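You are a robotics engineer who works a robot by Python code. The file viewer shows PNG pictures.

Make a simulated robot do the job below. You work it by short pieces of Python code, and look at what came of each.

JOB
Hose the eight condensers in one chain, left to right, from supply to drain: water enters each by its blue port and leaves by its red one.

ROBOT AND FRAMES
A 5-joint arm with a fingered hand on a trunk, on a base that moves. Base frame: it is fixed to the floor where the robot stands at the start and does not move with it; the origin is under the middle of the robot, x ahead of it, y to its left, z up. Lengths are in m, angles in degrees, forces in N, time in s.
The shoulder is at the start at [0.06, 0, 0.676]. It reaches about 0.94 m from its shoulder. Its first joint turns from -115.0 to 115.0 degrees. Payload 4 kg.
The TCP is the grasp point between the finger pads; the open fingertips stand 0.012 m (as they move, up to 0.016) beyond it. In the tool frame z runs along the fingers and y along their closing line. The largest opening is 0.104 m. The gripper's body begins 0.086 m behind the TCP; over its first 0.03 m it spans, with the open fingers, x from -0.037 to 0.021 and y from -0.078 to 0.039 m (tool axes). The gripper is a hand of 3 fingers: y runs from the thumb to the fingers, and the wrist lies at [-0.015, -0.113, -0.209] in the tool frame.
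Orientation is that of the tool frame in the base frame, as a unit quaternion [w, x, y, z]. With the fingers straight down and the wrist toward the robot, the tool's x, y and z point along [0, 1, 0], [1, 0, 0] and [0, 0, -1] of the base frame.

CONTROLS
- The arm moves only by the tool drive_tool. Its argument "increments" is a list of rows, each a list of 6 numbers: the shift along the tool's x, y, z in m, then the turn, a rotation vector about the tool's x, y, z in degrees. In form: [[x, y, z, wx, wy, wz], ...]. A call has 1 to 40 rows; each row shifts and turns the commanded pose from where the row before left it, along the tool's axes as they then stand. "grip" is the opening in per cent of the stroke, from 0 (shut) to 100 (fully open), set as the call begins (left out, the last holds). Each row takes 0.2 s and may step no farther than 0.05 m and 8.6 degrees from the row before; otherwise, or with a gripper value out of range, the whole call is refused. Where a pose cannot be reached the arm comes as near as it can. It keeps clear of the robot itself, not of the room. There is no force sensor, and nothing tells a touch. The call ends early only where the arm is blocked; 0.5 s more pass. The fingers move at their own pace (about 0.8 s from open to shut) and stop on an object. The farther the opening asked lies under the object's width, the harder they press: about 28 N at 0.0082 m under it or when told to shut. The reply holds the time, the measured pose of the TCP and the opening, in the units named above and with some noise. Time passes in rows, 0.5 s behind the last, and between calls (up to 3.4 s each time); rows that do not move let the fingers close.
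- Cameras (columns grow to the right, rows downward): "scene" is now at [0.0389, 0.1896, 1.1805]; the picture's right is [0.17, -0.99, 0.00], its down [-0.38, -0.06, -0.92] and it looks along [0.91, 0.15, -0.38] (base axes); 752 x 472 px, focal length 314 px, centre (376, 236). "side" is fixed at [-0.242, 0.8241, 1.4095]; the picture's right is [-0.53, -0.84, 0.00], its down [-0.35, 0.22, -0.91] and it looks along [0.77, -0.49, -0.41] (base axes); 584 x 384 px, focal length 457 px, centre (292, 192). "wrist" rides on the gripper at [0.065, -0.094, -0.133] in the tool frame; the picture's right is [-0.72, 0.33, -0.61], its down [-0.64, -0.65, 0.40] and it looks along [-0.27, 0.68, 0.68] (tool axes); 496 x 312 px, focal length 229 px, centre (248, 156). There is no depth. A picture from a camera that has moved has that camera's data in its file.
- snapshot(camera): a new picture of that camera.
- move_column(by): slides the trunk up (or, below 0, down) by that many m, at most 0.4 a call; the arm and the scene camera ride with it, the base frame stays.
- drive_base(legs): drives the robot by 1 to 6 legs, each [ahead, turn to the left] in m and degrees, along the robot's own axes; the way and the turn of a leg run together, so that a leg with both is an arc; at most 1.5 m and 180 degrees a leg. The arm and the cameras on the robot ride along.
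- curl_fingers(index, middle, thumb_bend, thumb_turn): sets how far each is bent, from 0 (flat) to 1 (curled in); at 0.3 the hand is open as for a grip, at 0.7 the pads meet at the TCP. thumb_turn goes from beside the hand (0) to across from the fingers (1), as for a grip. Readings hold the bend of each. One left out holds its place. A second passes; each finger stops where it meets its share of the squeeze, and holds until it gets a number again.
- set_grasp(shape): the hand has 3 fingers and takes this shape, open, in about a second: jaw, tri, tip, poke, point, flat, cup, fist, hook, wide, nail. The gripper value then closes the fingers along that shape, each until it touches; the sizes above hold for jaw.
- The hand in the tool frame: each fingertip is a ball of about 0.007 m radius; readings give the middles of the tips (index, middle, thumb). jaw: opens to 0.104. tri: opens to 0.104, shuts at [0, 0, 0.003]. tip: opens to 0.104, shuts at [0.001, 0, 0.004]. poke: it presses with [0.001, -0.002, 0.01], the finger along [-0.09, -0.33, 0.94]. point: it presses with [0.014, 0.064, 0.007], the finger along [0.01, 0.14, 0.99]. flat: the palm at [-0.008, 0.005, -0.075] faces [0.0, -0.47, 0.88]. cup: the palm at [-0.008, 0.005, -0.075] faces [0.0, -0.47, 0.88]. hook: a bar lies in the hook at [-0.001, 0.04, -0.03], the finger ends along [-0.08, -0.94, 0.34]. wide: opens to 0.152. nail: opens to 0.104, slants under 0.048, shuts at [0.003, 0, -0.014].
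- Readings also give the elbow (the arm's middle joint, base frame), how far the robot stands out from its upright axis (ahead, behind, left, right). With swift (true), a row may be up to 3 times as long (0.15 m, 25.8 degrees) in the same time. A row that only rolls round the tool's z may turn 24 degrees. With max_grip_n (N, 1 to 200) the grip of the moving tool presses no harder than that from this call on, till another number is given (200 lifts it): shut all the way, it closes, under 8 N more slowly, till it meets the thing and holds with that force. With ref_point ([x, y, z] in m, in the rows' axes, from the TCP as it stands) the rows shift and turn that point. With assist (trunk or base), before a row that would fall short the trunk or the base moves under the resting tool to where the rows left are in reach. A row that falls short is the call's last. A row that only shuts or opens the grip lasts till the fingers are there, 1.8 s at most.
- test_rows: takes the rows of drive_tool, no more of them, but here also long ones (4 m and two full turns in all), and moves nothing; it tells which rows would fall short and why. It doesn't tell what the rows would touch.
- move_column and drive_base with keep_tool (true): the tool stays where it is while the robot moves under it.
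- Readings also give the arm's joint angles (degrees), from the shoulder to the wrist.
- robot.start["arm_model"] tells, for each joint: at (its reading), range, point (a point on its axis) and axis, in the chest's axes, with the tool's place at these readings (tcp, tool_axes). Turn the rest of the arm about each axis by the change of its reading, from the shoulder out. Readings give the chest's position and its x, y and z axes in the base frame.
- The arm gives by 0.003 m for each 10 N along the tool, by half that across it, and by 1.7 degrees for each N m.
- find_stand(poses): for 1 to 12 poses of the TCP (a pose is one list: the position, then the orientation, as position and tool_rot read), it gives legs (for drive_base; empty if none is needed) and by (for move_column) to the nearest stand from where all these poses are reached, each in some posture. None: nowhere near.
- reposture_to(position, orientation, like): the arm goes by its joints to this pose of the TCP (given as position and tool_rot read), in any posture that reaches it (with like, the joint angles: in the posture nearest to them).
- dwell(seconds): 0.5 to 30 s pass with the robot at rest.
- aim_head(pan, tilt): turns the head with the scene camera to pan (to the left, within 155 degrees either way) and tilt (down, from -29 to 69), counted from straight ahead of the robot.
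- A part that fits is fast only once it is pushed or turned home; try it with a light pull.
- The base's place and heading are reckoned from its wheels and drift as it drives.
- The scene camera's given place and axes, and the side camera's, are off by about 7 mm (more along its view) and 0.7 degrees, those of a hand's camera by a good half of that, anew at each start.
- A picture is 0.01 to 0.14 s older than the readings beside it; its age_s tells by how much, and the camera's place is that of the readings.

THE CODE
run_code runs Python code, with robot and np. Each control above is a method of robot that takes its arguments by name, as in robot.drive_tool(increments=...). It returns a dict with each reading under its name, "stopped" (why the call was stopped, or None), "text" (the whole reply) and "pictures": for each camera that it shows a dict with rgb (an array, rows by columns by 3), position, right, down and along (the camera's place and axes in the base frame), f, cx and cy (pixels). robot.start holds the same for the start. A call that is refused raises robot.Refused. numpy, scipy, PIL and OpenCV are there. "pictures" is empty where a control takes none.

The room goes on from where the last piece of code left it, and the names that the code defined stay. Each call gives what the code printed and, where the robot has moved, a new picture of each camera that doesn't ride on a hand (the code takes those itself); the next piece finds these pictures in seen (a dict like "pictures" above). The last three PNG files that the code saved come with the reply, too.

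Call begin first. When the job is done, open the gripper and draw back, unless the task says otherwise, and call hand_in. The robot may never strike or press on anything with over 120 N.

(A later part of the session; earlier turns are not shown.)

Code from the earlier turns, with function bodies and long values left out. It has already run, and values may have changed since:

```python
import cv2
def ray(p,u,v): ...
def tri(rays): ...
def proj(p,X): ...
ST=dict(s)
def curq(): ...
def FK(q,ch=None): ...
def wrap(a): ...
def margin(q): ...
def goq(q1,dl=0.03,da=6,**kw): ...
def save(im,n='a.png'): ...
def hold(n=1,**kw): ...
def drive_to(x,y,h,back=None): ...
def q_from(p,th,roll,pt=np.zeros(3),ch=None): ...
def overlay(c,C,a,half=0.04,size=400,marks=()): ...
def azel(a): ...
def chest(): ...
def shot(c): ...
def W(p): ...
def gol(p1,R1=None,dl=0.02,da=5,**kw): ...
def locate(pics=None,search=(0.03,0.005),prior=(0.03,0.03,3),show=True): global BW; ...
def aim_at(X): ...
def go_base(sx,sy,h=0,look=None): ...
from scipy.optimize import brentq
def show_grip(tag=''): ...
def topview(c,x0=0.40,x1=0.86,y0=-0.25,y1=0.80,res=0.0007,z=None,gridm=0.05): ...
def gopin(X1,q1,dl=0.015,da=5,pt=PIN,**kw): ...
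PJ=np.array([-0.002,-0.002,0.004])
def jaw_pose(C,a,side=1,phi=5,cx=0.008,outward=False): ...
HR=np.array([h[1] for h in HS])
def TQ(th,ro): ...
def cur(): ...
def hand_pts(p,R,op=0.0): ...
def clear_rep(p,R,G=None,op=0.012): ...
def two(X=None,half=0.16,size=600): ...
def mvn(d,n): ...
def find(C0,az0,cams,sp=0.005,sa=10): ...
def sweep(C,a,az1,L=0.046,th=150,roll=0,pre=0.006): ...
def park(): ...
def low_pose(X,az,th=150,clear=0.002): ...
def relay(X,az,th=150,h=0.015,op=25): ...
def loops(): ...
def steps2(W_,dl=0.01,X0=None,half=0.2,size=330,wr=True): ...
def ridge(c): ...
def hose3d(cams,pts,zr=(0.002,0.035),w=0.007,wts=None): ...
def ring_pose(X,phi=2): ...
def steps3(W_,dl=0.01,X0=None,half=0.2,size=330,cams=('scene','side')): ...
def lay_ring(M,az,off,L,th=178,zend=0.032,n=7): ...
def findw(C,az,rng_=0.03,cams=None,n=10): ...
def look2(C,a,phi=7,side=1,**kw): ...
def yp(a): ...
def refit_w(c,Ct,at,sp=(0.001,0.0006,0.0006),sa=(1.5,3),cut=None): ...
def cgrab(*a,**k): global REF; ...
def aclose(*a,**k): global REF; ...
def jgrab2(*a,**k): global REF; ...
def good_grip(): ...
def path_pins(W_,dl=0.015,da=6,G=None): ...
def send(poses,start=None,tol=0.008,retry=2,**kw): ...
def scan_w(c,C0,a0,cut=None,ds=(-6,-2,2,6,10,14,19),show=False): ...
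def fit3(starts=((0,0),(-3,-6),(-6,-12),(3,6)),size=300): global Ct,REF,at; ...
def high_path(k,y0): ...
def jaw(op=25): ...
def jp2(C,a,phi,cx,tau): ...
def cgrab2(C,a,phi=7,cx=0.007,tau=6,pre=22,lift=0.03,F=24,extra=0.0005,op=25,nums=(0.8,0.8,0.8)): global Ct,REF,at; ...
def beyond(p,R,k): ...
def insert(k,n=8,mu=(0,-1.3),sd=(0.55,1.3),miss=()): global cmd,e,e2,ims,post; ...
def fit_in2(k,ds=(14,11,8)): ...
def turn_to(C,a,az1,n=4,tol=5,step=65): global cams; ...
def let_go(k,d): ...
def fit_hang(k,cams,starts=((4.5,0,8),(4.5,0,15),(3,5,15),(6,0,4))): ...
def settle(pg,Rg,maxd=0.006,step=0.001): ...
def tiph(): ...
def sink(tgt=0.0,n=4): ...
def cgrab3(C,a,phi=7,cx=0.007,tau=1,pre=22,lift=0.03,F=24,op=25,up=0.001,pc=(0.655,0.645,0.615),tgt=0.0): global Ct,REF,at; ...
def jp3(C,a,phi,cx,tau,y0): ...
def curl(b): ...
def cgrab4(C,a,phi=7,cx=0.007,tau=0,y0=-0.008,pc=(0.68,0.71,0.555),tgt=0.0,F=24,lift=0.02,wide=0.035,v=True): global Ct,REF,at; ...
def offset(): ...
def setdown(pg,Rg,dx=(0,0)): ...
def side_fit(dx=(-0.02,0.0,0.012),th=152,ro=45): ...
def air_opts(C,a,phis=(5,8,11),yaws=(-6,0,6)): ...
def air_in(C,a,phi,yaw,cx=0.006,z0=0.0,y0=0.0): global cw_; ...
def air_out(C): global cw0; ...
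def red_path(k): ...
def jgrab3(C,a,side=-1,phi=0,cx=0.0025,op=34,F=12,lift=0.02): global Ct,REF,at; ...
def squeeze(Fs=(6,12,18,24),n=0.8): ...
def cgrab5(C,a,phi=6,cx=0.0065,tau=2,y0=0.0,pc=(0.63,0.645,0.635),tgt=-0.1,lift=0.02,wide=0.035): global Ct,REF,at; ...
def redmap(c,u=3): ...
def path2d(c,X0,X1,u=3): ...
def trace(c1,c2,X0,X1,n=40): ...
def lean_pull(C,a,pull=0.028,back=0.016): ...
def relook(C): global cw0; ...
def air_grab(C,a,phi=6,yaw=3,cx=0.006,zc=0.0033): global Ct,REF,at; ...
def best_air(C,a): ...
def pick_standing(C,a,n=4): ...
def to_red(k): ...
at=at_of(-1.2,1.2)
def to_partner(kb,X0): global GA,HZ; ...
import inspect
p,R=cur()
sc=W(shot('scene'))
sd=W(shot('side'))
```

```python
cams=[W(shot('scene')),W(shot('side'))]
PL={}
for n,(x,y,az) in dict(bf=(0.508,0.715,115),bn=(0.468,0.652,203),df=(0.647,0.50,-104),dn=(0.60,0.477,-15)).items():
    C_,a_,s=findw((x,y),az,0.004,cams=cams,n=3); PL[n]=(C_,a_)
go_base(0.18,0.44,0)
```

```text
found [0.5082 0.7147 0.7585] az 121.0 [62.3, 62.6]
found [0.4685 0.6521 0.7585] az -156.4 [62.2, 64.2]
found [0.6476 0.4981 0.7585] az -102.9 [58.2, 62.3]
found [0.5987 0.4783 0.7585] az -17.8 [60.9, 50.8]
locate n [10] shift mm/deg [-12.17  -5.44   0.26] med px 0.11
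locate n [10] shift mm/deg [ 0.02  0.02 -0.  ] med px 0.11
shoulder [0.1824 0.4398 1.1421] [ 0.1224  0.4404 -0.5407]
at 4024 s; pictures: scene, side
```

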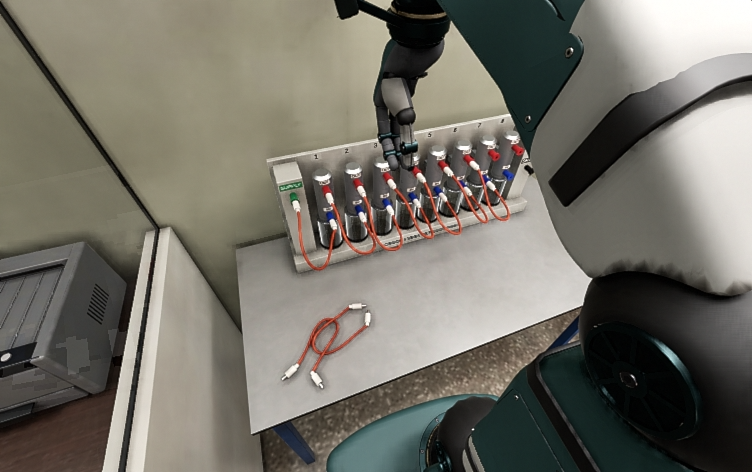

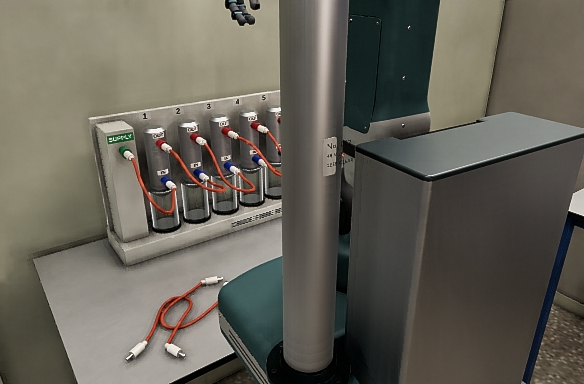

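```python
C,a=PL['bf']
d,pg,Rg,qg=jp3(C,a,6,0.0065,2,0); print(d,qg.round(0),margin(qg),clear_rep(pg,Rg,loops()))
hp=hand_pts(pg,Rg,0.02); print((hp[:,1]+HR).max(),(hp[:,0]-HR).min())
print(ST['finger_gap'],ST['fingertips'],chest()[0])
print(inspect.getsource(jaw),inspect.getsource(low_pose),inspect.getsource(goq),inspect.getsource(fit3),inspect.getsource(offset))
```

```text
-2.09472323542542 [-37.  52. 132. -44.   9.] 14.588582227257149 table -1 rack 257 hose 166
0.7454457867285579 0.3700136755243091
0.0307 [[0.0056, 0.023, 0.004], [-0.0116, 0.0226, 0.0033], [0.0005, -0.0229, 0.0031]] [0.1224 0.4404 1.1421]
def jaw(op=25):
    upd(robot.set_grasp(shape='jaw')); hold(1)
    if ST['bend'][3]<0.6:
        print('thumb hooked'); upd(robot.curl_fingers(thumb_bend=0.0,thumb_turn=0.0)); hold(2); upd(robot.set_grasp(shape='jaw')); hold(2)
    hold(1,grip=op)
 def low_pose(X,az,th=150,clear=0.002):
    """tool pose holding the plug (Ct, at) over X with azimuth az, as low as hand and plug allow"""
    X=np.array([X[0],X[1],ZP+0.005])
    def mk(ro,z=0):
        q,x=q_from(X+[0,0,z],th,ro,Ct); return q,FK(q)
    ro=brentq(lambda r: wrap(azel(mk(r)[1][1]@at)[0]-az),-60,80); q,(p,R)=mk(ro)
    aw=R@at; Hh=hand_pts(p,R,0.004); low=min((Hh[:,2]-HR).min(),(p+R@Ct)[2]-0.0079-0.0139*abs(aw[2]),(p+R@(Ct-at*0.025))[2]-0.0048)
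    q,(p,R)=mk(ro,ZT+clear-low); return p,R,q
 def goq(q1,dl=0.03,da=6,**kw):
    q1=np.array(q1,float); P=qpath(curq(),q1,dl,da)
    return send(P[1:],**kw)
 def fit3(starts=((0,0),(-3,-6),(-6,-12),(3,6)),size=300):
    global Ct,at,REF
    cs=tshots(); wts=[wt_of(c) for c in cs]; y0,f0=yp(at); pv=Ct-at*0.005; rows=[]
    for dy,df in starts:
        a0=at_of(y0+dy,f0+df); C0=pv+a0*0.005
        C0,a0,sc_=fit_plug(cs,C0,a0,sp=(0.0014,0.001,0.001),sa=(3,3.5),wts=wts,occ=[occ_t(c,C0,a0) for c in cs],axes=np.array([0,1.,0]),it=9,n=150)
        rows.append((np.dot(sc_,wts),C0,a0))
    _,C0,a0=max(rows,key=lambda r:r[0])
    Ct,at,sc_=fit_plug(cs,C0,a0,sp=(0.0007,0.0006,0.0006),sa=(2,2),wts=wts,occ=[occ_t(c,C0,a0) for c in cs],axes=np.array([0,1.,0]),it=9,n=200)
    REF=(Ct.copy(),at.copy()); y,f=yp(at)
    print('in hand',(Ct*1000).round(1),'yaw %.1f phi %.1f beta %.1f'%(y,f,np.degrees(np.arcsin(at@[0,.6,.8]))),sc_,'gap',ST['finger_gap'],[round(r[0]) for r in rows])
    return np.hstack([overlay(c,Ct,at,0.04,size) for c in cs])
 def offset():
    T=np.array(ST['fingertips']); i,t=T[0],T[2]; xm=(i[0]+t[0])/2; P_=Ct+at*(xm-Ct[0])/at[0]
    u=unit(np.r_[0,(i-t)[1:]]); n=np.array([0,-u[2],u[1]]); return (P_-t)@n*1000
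at 4024 s; pictures: none, as the robot has not moved
```

```python
send(path_pins([((0.53,0.58,1.15),165,0),((0.52,0.70,0.87),148,5)],dl=0.03,da=7,G=loops()))
C,a,im,s,cw=look2(C,a,7); save(np.hstack([im,cv2.resize(cw['rgb'],(636,400))]))
```

```text
clear 109
look [0.5087 0.7146 0.7585] az 120.6 [69.1] yaw off -3.4
at 4030 s; pictures: scene, side, a.png
```

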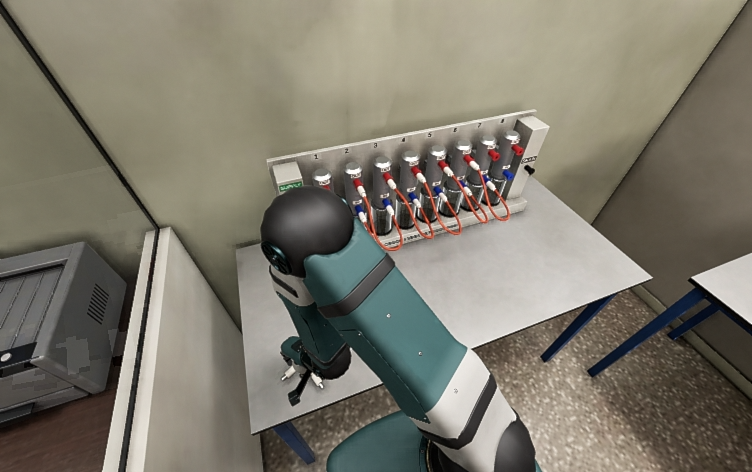

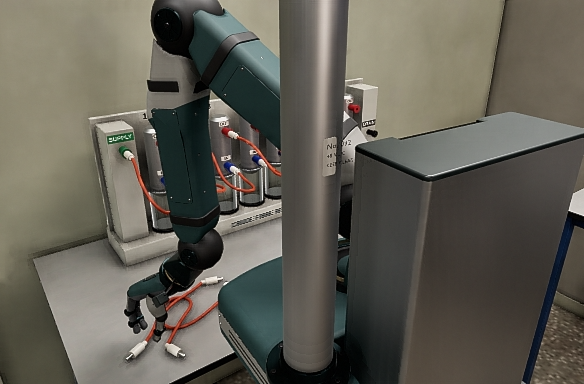

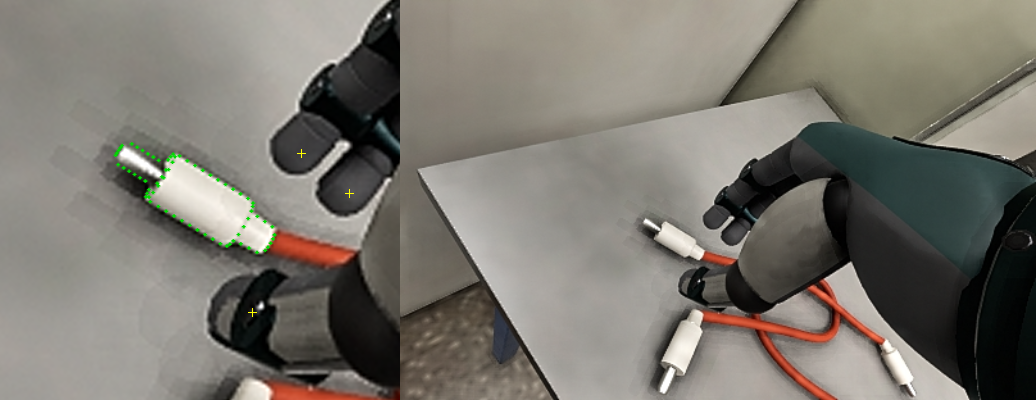

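```python
pg,Rg,ims=cgrab5(C,a); save(np.hstack(ims))
```

```text
yaw off -2 [-37.  52. 132. -44.   9.] table -1 rack 257 hose 165
sunk [ 1.9 -0.1  1. ] 2
F24 gap 0.01 [[6.4, 9.6, 2.5], [-12.5, 6.8, 0.9], [2.6, -13.8, 4.1]] [0.69, 0.71, 0.68, 1.0]
up gap 0.01 [[6.4, 9.6, 2.5], [-12.5, 6.8, 0.9], [2.6, -13.8, 4.1]] [0.69, 0.71, 0.68, 1.0]
in hand [ 6.9 -1.6  5.3] yaw 4.8 phi 12.3 beta 12.7 [41.2, 34.5, 38.4] gap 0.01 [70, 67, 71]
offset 1.5
at 4043 s; pictures: scene, side, a.png
```

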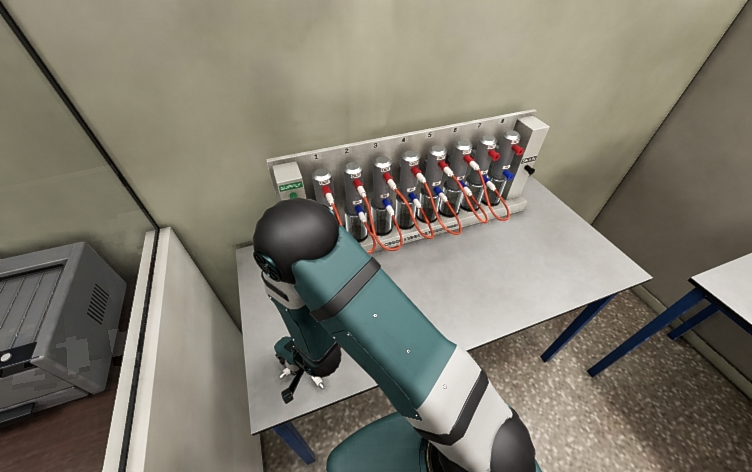

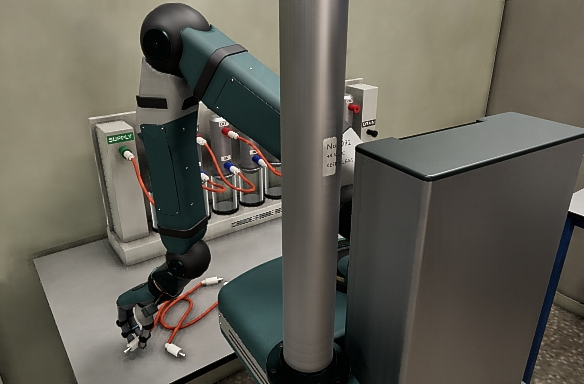

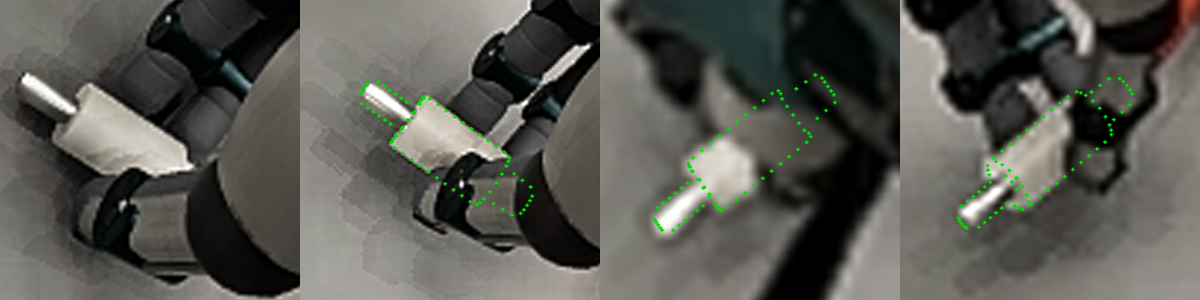

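```python
im=steps3([((0.525,0.705,0.83),143,9),((0.545,0.695,0.89),146,9),((0.555,0.69,0.94),150,9)],dl=0.008,X0=(0.56,0.62,0.82),half=0.2,size=450); show_grip('lift'); save(im)
```

```text
lift gap 0.0101 [[6.4, 9.6, 2.5], [-12.0, 6.6, 0.1], [2.6, -13.8, 4.1]] [0.69, 0.71, 0.68, 1.0]
at 4048 s; pictures: scene, side, a.png
```

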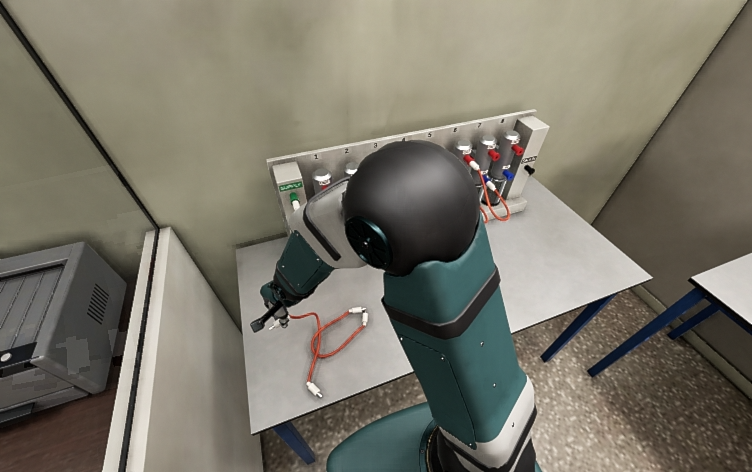

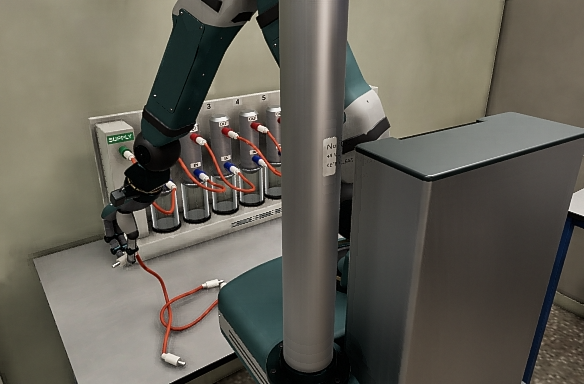

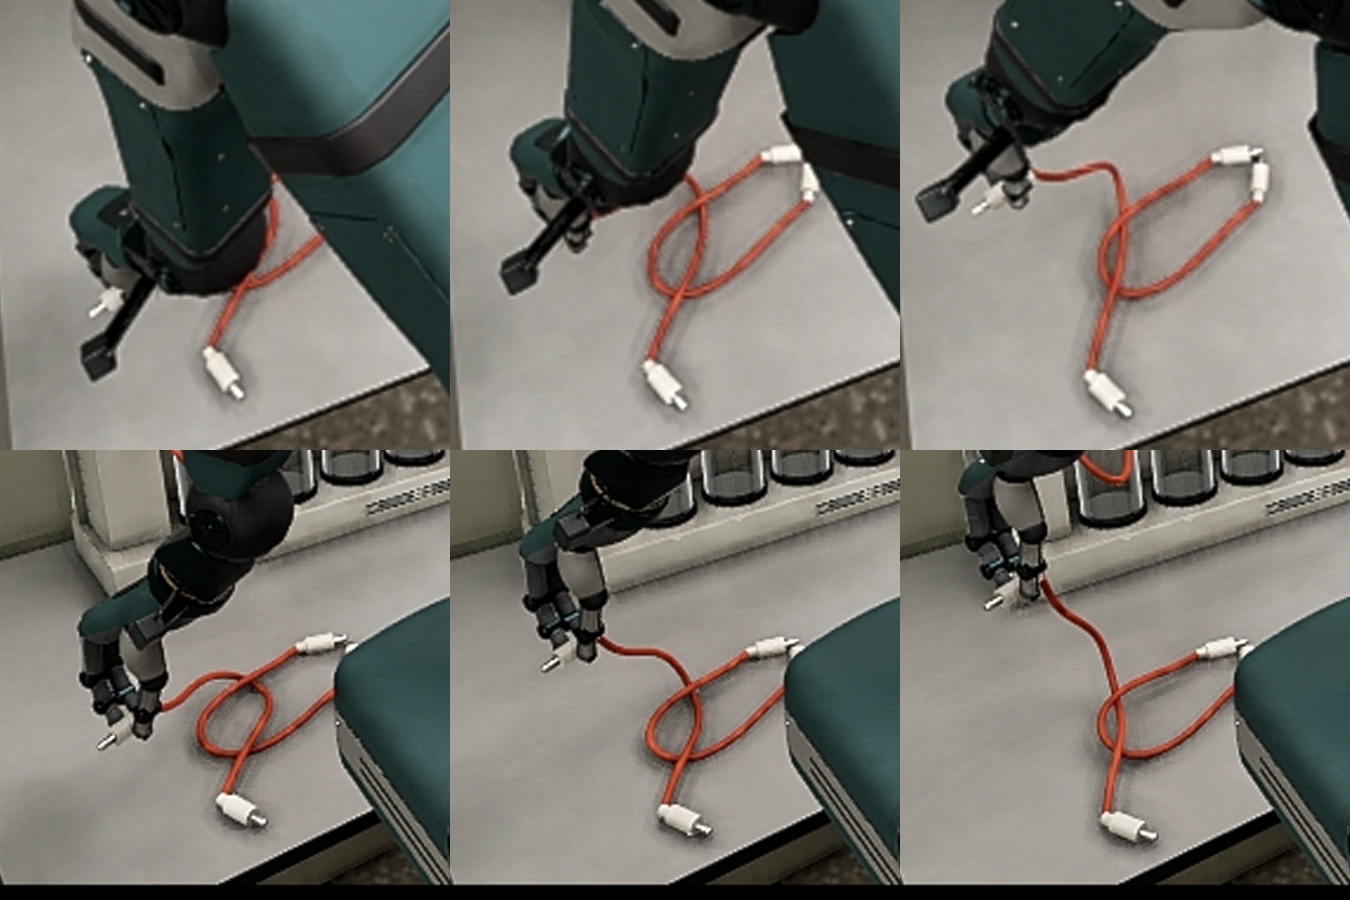

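```python
im=steps3([((0.565,0.68,0.99),153,9),((0.575,0.67,1.04),156,9),((0.58,0.66,1.09),158,9)],dl=0.008,X0=(0.56,0.62,0.88),half=0.22,size=450); show_grip('lift'); save(im)
```

```text
lift gap 0.0101 [[6.4, 9.6, 2.5], [-12.0, 6.6, 0.1], [2.6, -13.8, 4.1]] [0.69, 0.71, 0.68, 1.0]
at 4054 s; pictures: scene, side, a.png
```

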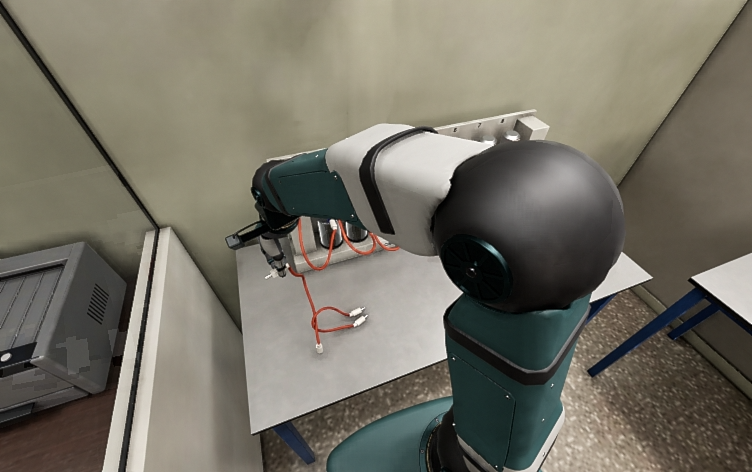

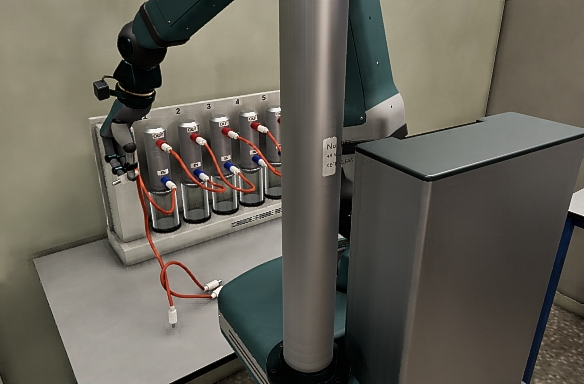

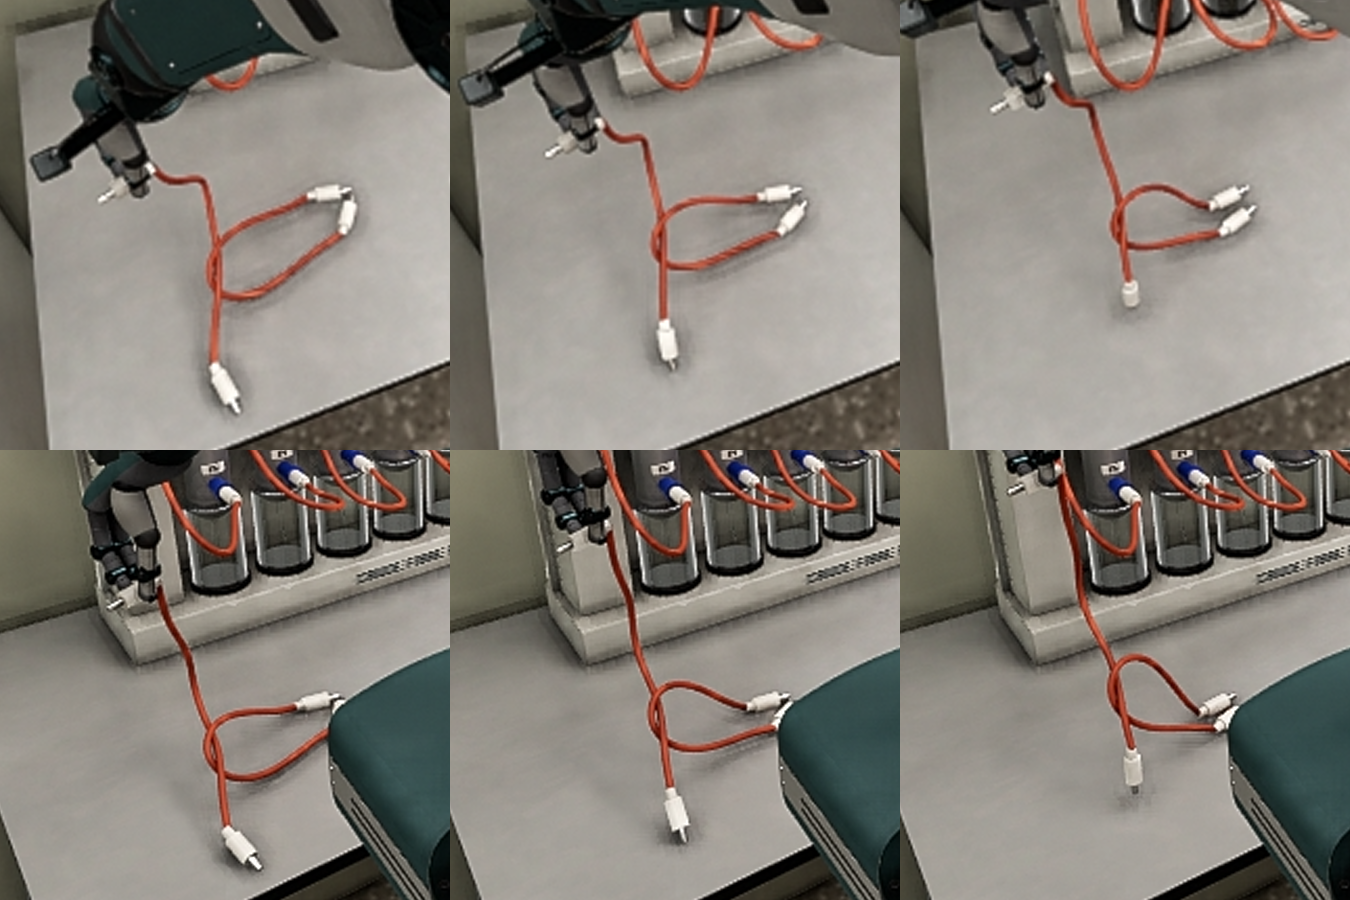

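```python
im=steps3([((0.60,0.63,1.10),160,9),((0.605,0.61,1.14),162,9),((0.605,0.61,1.18),163,9)],dl=0.007,X0=(0.58,0.60,0.86),half=0.18,size=450); show_grip('lift'); save(im)
```

```text
lift gap 0.0101 [[6.4, 9.6, 2.5], [-12.0, 6.6, 0.1], [2.6, -13.8, 4.1]] [0.69, 0.71, 0.68, 1.0]
at 4060 s; pictures: scene, side, a.png
```

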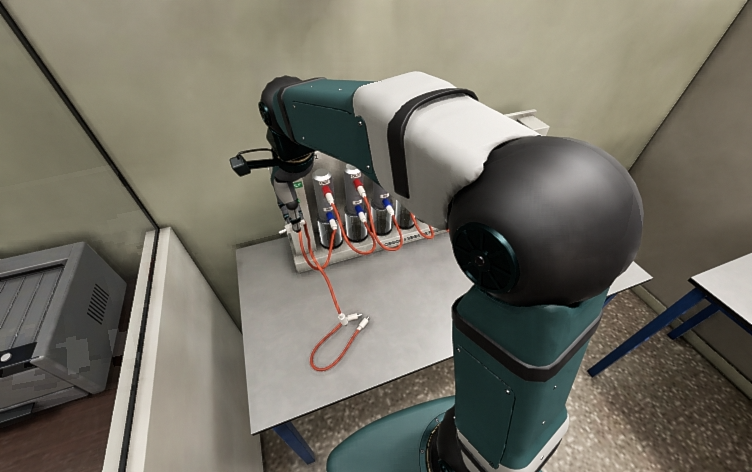

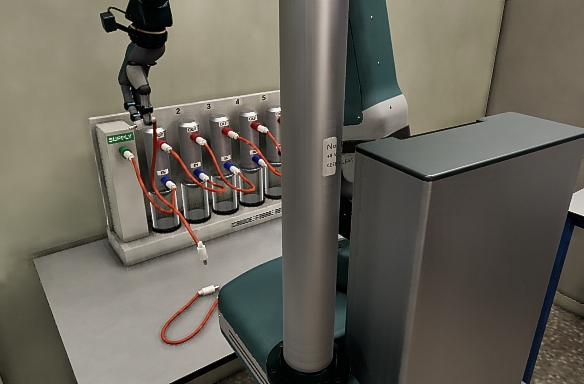

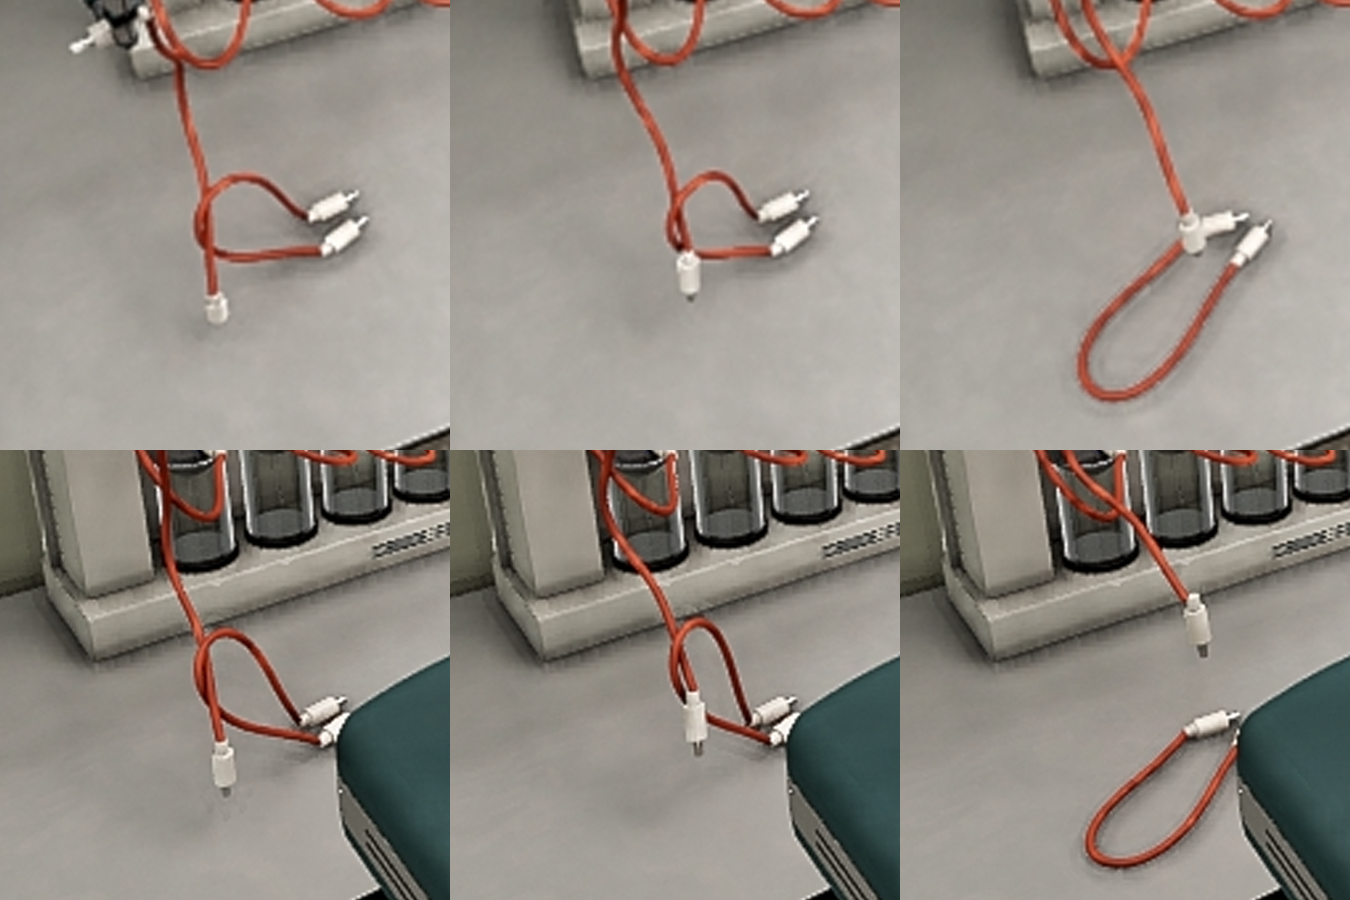

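```python
def ro_for(X,th,az,lo=-100,hi=100):
    return brentq(lambda r: wrap(azel(FK(q_from(np.array(X,float),th,r,PJ)[0])[1]@at)[0]-az),lo,hi)
p,R=cur(); print(azel(R@at))
WW=[]
for X,th in [((0.57,0.56,1.17),168),((0.56,0.40,1.15),170),((0.56,0.20,1.14),172),((0.56,0.02,1.12),174),((0.565,0.02,1.05),174),((0.585,0.05,0.96),174),((0.605,0.09,0.87),174),((0.615,0.12,0.80),174)]:
    ro=ro_for(X,th,104); q,x=q_from(np.array(X,float),th,ro,PJ); WW.append((X,th,ro)); p,R=FK(q); print(X,q.round(0),round(margin(q),1),round(x,3),azel(R@at),clear_rep(p,R,loops()))
```

```text
[100.7 -10.6]
(0.57, 0.56, 1.17) [-16.   1. 106.  61.   2.] 19.2 -0.221 [104.  -12.7] table 402 rack 179 hose 173
(0.56, 0.4, 1.15) [  5.  -1. 111.  59. -19.] 17.5 -0.244 [104.  -16.3] table 381 rack 197 hose 161
(0.56, 0.2, 1.14) [ 30.  12.  98.  62. -42.] 29.7 -0.188 [104.  -18.4] table 370 rack 206 hose 156
(0.56, 0.02, 1.12) [ 45.  33.  70.  71. -57.] 44.4 -0.087 [104.  -17.9] table 349 rack 215 hose 139
(0.565, 0.02, 1.05) [ 45.  37.  76.  61. -56.] 53.6 -0.104 [104.  -17.9] table 279 rack 210 hose 75
(0.585, 0.05, 0.96) [ 41.  42.  82.  50. -53.] 60.1 -0.126 [104.  -17.7] table 189 rack 188 hose 6
(0.605, 0.09, 0.87) [ 37.  49.  86.  39. -49.] 61.3 -0.138 [104.  -17.4] table 99 rack 166 hose -12
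(0.615, 0.12, 0.8) [ 34.  56.  86.  32. -46.] 61.0 -0.139 [104.  -17.2] table 29 rack 154 hose -8
at 4060 s; pictures: none, as the robot has not moved
```

```python
aim_at([0.65,0.25,0.85])
WW=[(X,th,ro_for(X,th,106)) for X,th in [((0.57,0.56,1.17),168),((0.56,0.40,1.15),170),((0.56,0.20,1.14),172),((0.565,0.03,1.12),174)]]
send(path_pins(WW,dl=0.015,da=5,G=loops())); hold(3); show_grip('carried')
```

```text
clear 147
carried gap 0.01 [[6.4, 9.6, 2.5], [-12.0, 5.2, 0.1], [2.6, -13.8, 4.1]] [0.69, 0.71, 0.68, 1.0]
at 4076 s; pictures: scene, side
```

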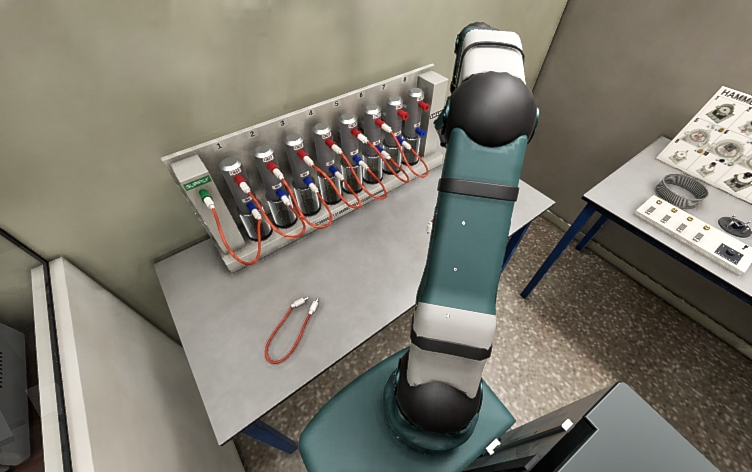

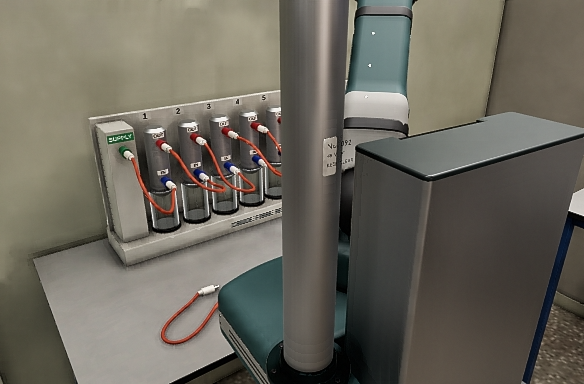

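```python
cw=W(shot('wrist')); sc=W(shot('scene')); save(np.hstack([cv2.resize(cw['rgb'],(992,624)),overlay(sc,np.array([0.56,0.0,0.85]),None,0.2,624)]))
```

```text
at 4078 s; pictures: a.png
```

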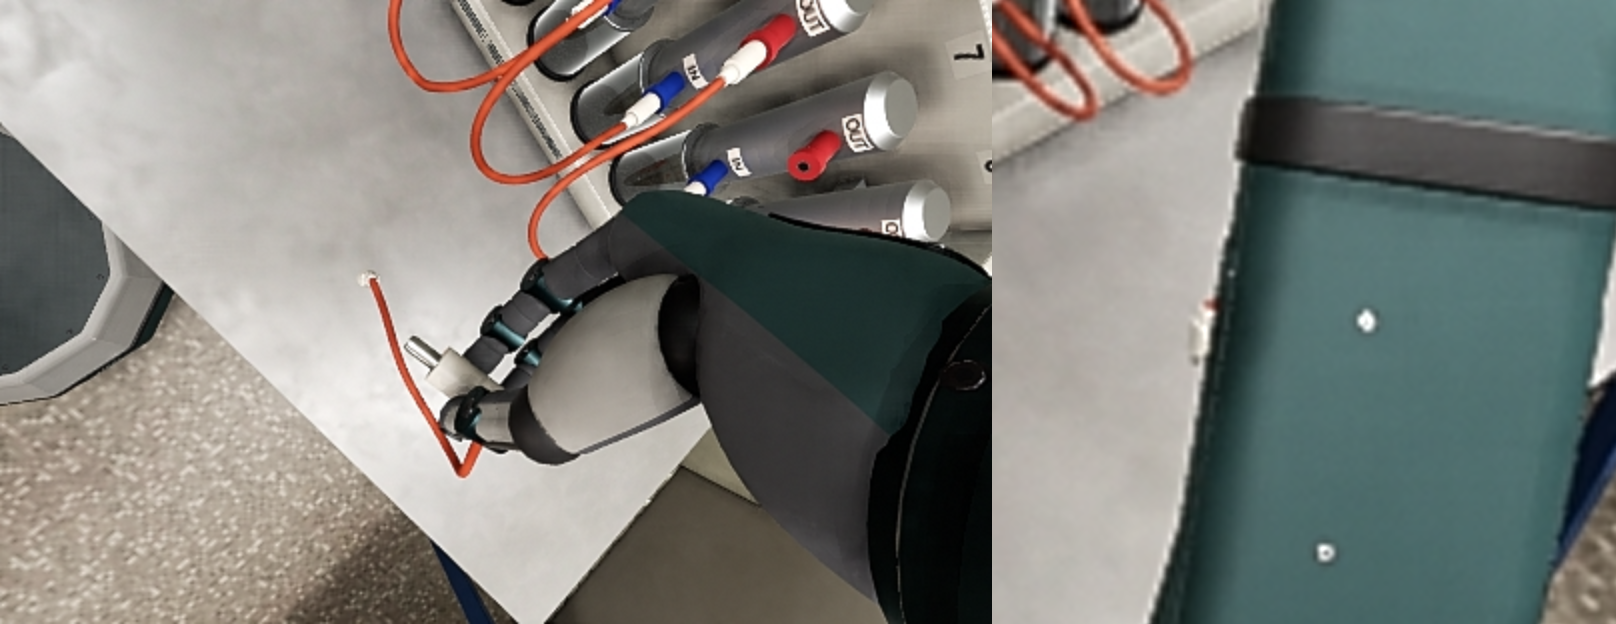

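```python
def ov2px(c,C,half,size,u,v):
    uv0=proj(c,np.array(C,float)); z=(np.array(C)-c['position'])@c['along']; k_=size/(2*half*c['f']/z); return uv0+(np.array([u,v])+0.5-size/2)/k_
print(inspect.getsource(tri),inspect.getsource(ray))
q=ov2px(sc,[0.56,0.0,0.85],0.2,624,1200-992,333); print(q)
print(tri([ray(cw,368/2,278/2),ray(sc,*q)]),cur()[0])
```

```text
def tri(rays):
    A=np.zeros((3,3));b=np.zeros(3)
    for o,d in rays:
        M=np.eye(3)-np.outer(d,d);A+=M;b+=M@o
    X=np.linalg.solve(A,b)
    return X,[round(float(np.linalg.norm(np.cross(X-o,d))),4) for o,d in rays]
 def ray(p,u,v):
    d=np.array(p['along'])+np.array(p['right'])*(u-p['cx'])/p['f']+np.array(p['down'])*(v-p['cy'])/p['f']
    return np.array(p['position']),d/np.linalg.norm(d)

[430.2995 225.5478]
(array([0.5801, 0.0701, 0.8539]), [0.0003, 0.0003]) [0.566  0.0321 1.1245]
at 4078 s; pictures: none, as the robot has not moved
```

```python
WW=[(X,th,ro_for(X,th,az)) for X,th,az in [((0.545,-0.02,1.07),174,108),((0.545,-0.015,1.03),174,108),((0.56,0.06,0.95),174,110),((0.568,0.13,0.87),174,113),((0.572,0.175,0.81),174,116)]]
P=path_pins(WW,dl=0.01,da=5,G=loops()); print(np.round([w[2] for w in WW]))
ims=[]
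for w in WW:
    send(path_pins([w],dl=0.01,da=5)); ims.append(W(shot('wrist'))['rgb'])
show_grip('low'); save(np.vstack([np.hstack(ims[:3]),np.hstack(ims[3:]+[ims[-1]*0])]))
```

```text
clear 16
[-64. -64. -59. -56. -54.]
low gap 0.01 [[6.4, 9.6, 2.5], [-12.0, 5.2, 0.1], [2.6, -13.8, 4.1]] [0.69, 0.71, 0.68, 1.0]
at 4089 s; pictures: scene, side, a.png
```

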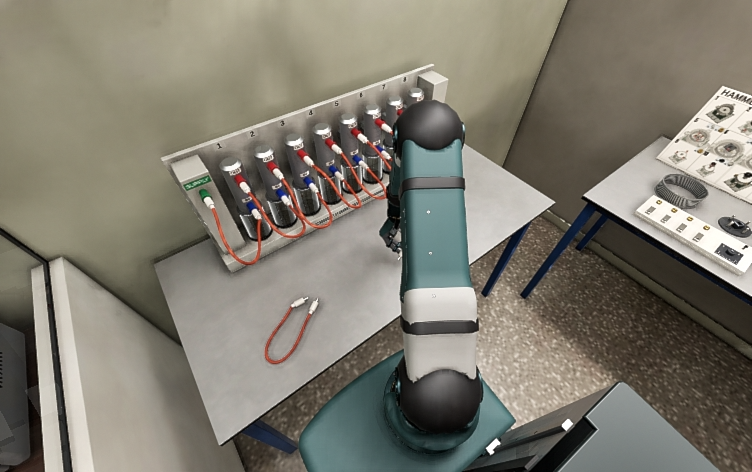

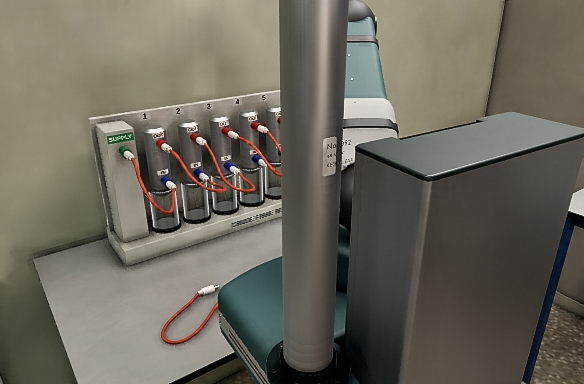

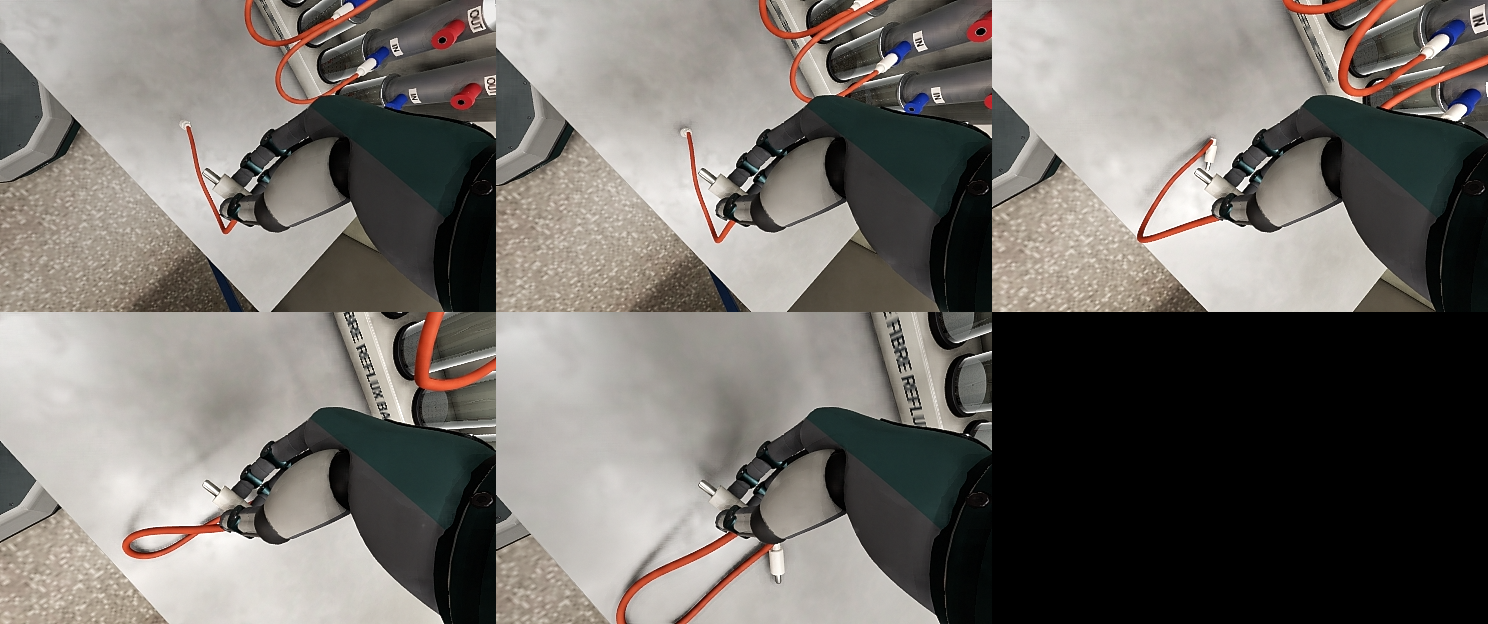

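```python
X=(0.585,0.215,0.795); send(path_pins([(X,174,ro_for(X,174,118))],dl=0.008,da=5,G=loops()))
print(low_pose((0.585,0.225),118,174)[2].round(0))
Cb,ab=relay((0.585,0.225),118,th=174); i1=W(shot('wrist'))['rgb']
p,R=cur(); gol(p+[-0.015,0.02,0.04],R,dl=0.012); cw=W(shot('wrist')); Cb,ab,s=findw(Cb,118,0.01,cams=[cw]); save(np.hstack([i1,cw['rgb'],overlay(cw,Cb,ab,0.05,312)]))
```

```text
clear 14
[ 25.  53. 103.  18. -51.]
relay [ 25.  53. 103.  18. -51.] plug el -18 height 8
over gap 0.01 [[6.4, 9.6, 2.5], [-12.0, 5.2, 0.1], [2.6, -13.8, 4.1]] [0.69, 0.71, 0.68, 1.0]
found [0.5858 0.2222 0.7585] az 118.4 [56.9]
at 4096 s; pictures: scene, side, a.png
```

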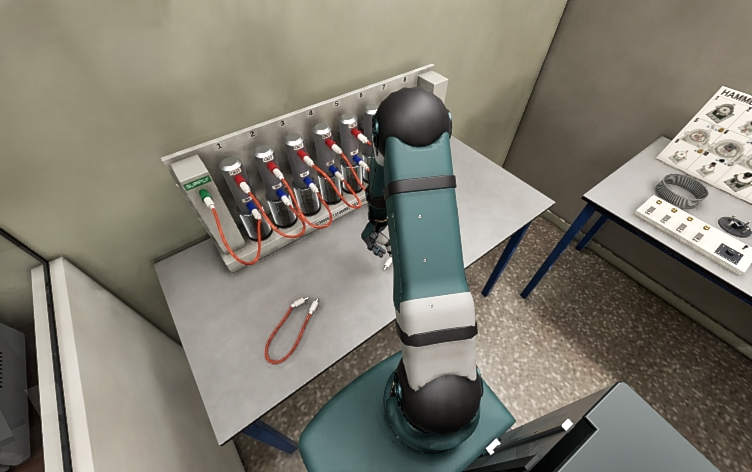

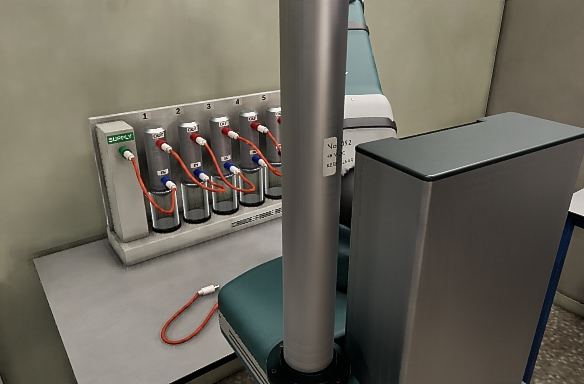

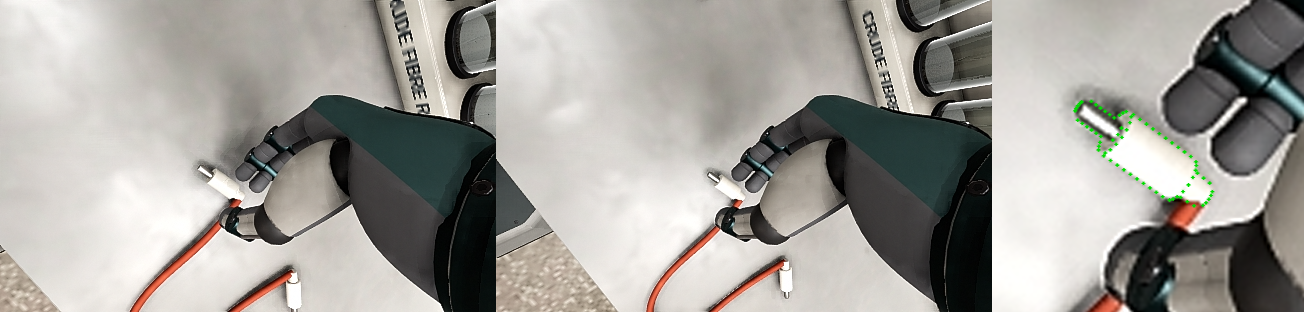

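```python
send(path_pins([((0.54,0.26,0.86),165,-30),((0.54,0.36,0.90),155,-10)],dl=0.02,da=7,G=loops()))
aim_at([0.62,0.45,0.80]); sc=W(shot('scene')); sd=W(shot('side')); cw=W(shot('wrist'))
save(np.vstack([np.hstack([topview(c,0.42,0.74,0.38,0.74,res=0.0007) for c in (sc,cw,sd)])]))
```

```text
clear 24
at 4100 s; pictures: scene, side, a.png
```

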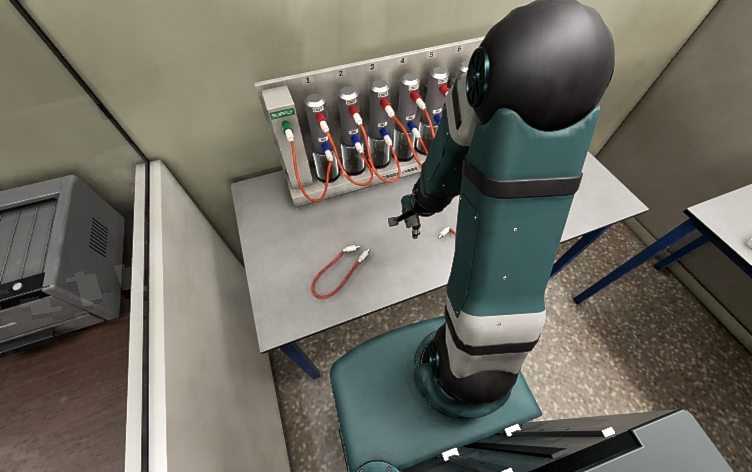

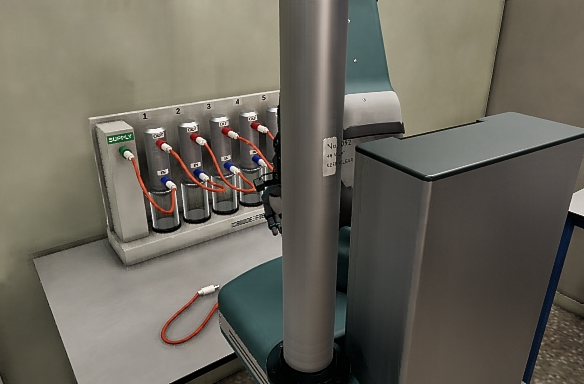

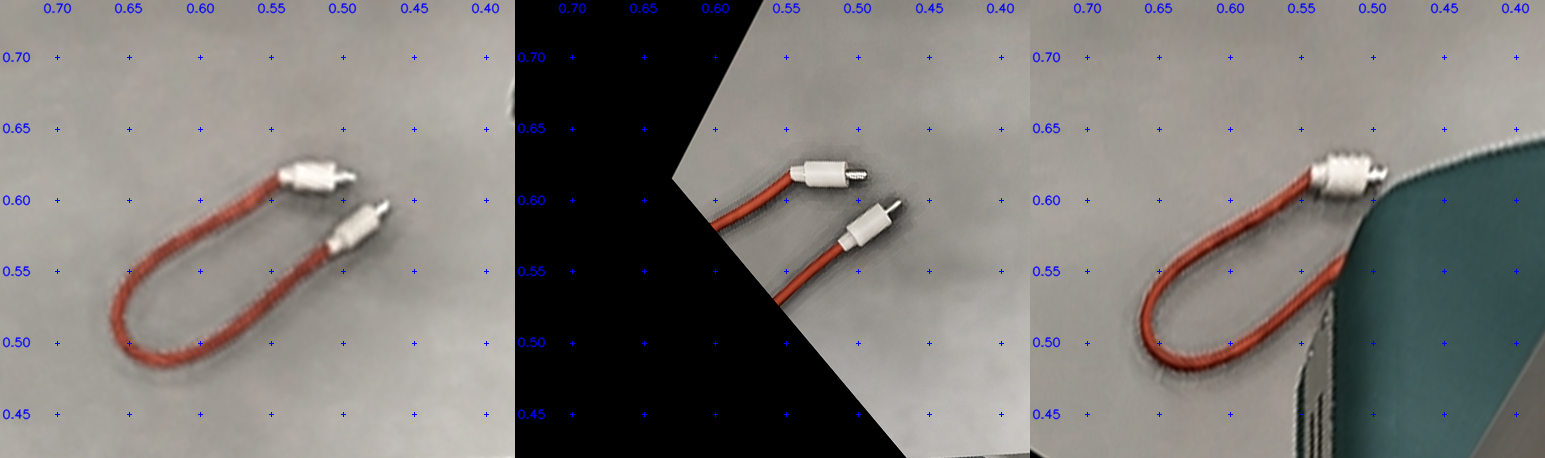

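```python
cams=[cw,sc]
Cn,an,s=findw((0.582,0.492),-52,0.003,cams=cams,n=3); Cf,af,s=findw((0.617,0.522),-90,0.003,cams=cams,n=3)
d,pg,Rg,qg=jaw_pose(Cn,an,-1,0,0.0025); print(d,qg.round(0),clear_rep(pg,Rg,loops()))
for half in (0.021,0.023):
    T=np.array([[0.006,half,0.004],[-0.011,half,0.004],[0,-half,0.003]])@Rg.T+pg
    for t in T:
        v=t-Cf; w=t-Cn; print(half,t.round(3),'far: along %.1f perp %.1f'%(v@af*1000,np.cross(af,v)[2]*1000),' near: along %.1f perp %.1f'%(w@an*1000,np.cross(an,w)[2]*1000))
print(robot.start['arm_model'])
```

```text
found [0.5827 0.4923 0.7585] az -52.9 [73.6, 45.9]
found [0.6183 0.5217 0.7585] az -91.0 [67.6, 53.9]
-31.444444381535092 [ -6.  51. 135. -43.   0.] table -0 rack 201 hose 102
0.021 [0.602 0.502 0.758] far: along 19.6 perp -16.0  near: along 3.6 perp 21.5
0.021 [0.604 0.485 0.758] far: along 36.5 perp -14.0  near: along 18.1 perp 12.6
0.021 [0.561 0.492 0.759] far: along 30.4 perp -57.0  near: along -13.2 perp -17.5
0.023 [0.604 0.503 0.758] far: along 19.4 perp -14.0  near: along 4.6 perp 23.2
0.023 [0.606 0.486 0.758] far: along 36.3 perp -12.0  near: along 19.1 perp 14.3
0.023 [0.559 0.492 0.759] far: along 30.7 perp -59.0  near: along -14.2 perp -19.2
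{'at': [-71.02, -17.76, 0.0, 48.92, 0.0, 83.29, 3.23], 'range': [[-112.0, 112.0], [-18.0, 155.0], [0.0, 0.0], [2.0, 147.0], [0.0, 0.0], [-115.0, 115.0], [-172.0, 172.0]], 'point': [[0.06, 0.0, -0.0999], [0.06, -0.0001, 0.0001], [0.0499, -0.0294, 0.097], [0.0379, -0.0643, 0.3347], [0.0466, -0.0391, 0.4511], [0.0872, 0.0789, 0.6575], [0.1079, 0.1392, 0.6285]], 'axis': [[0.0, 0.0001, -1.0], [-0.9456, 0.3253, 0.0], [0.0, 0.0, 0.0], [-0.9456, 0.3253, 0.0], [0.0, 0.0, 0.0], [-0.9456, 0.3253, 0.0], [0.2961, 0.8609, -0.4138]], 'slides': [False, False, False, False, False, False, False], 'tcp': [0.1361, 0.2736, 0.5288], 'tool_axes': [[-0.9365, 0.3468, 0.0514], [0.3281, 0.8154, 0.4769], [0.1235, 0.4634, -0.8775]]}
at 4100 s; pictures: none, as the robot has not moved
```

```python
send(path_pins([((0.52,0.40,1.10),165,0)],dl=0.03,da=7,G=loops())); park(); go_base(0.19,0.265,0)
d,pg,Rg,qg=jaw_pose(Cn,an,-1,0,0.0025); print(d,qg.round(0),clear_rep(pg,Rg,loops()))
sc=W(shot('scene')); save(topview(sc,0.40,0.74,-0.05,0.74,res=0.0007))
```

```text
clear 49
locate n [11] shift mm/deg [ 0.82  1.28 -0.61] med px 0.08
locate n [11] shift mm/deg [-0. -0.  0.] med px 0.08
shoulder [0.1897 0.2656 1.1423] [0.1297 0.2655 0.1062]
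-8.706019317289085 [-28.  52. 126. -35.   0.] table -0 rack 201 hose 88
at 4114 s; pictures: scene, side, a.png
```

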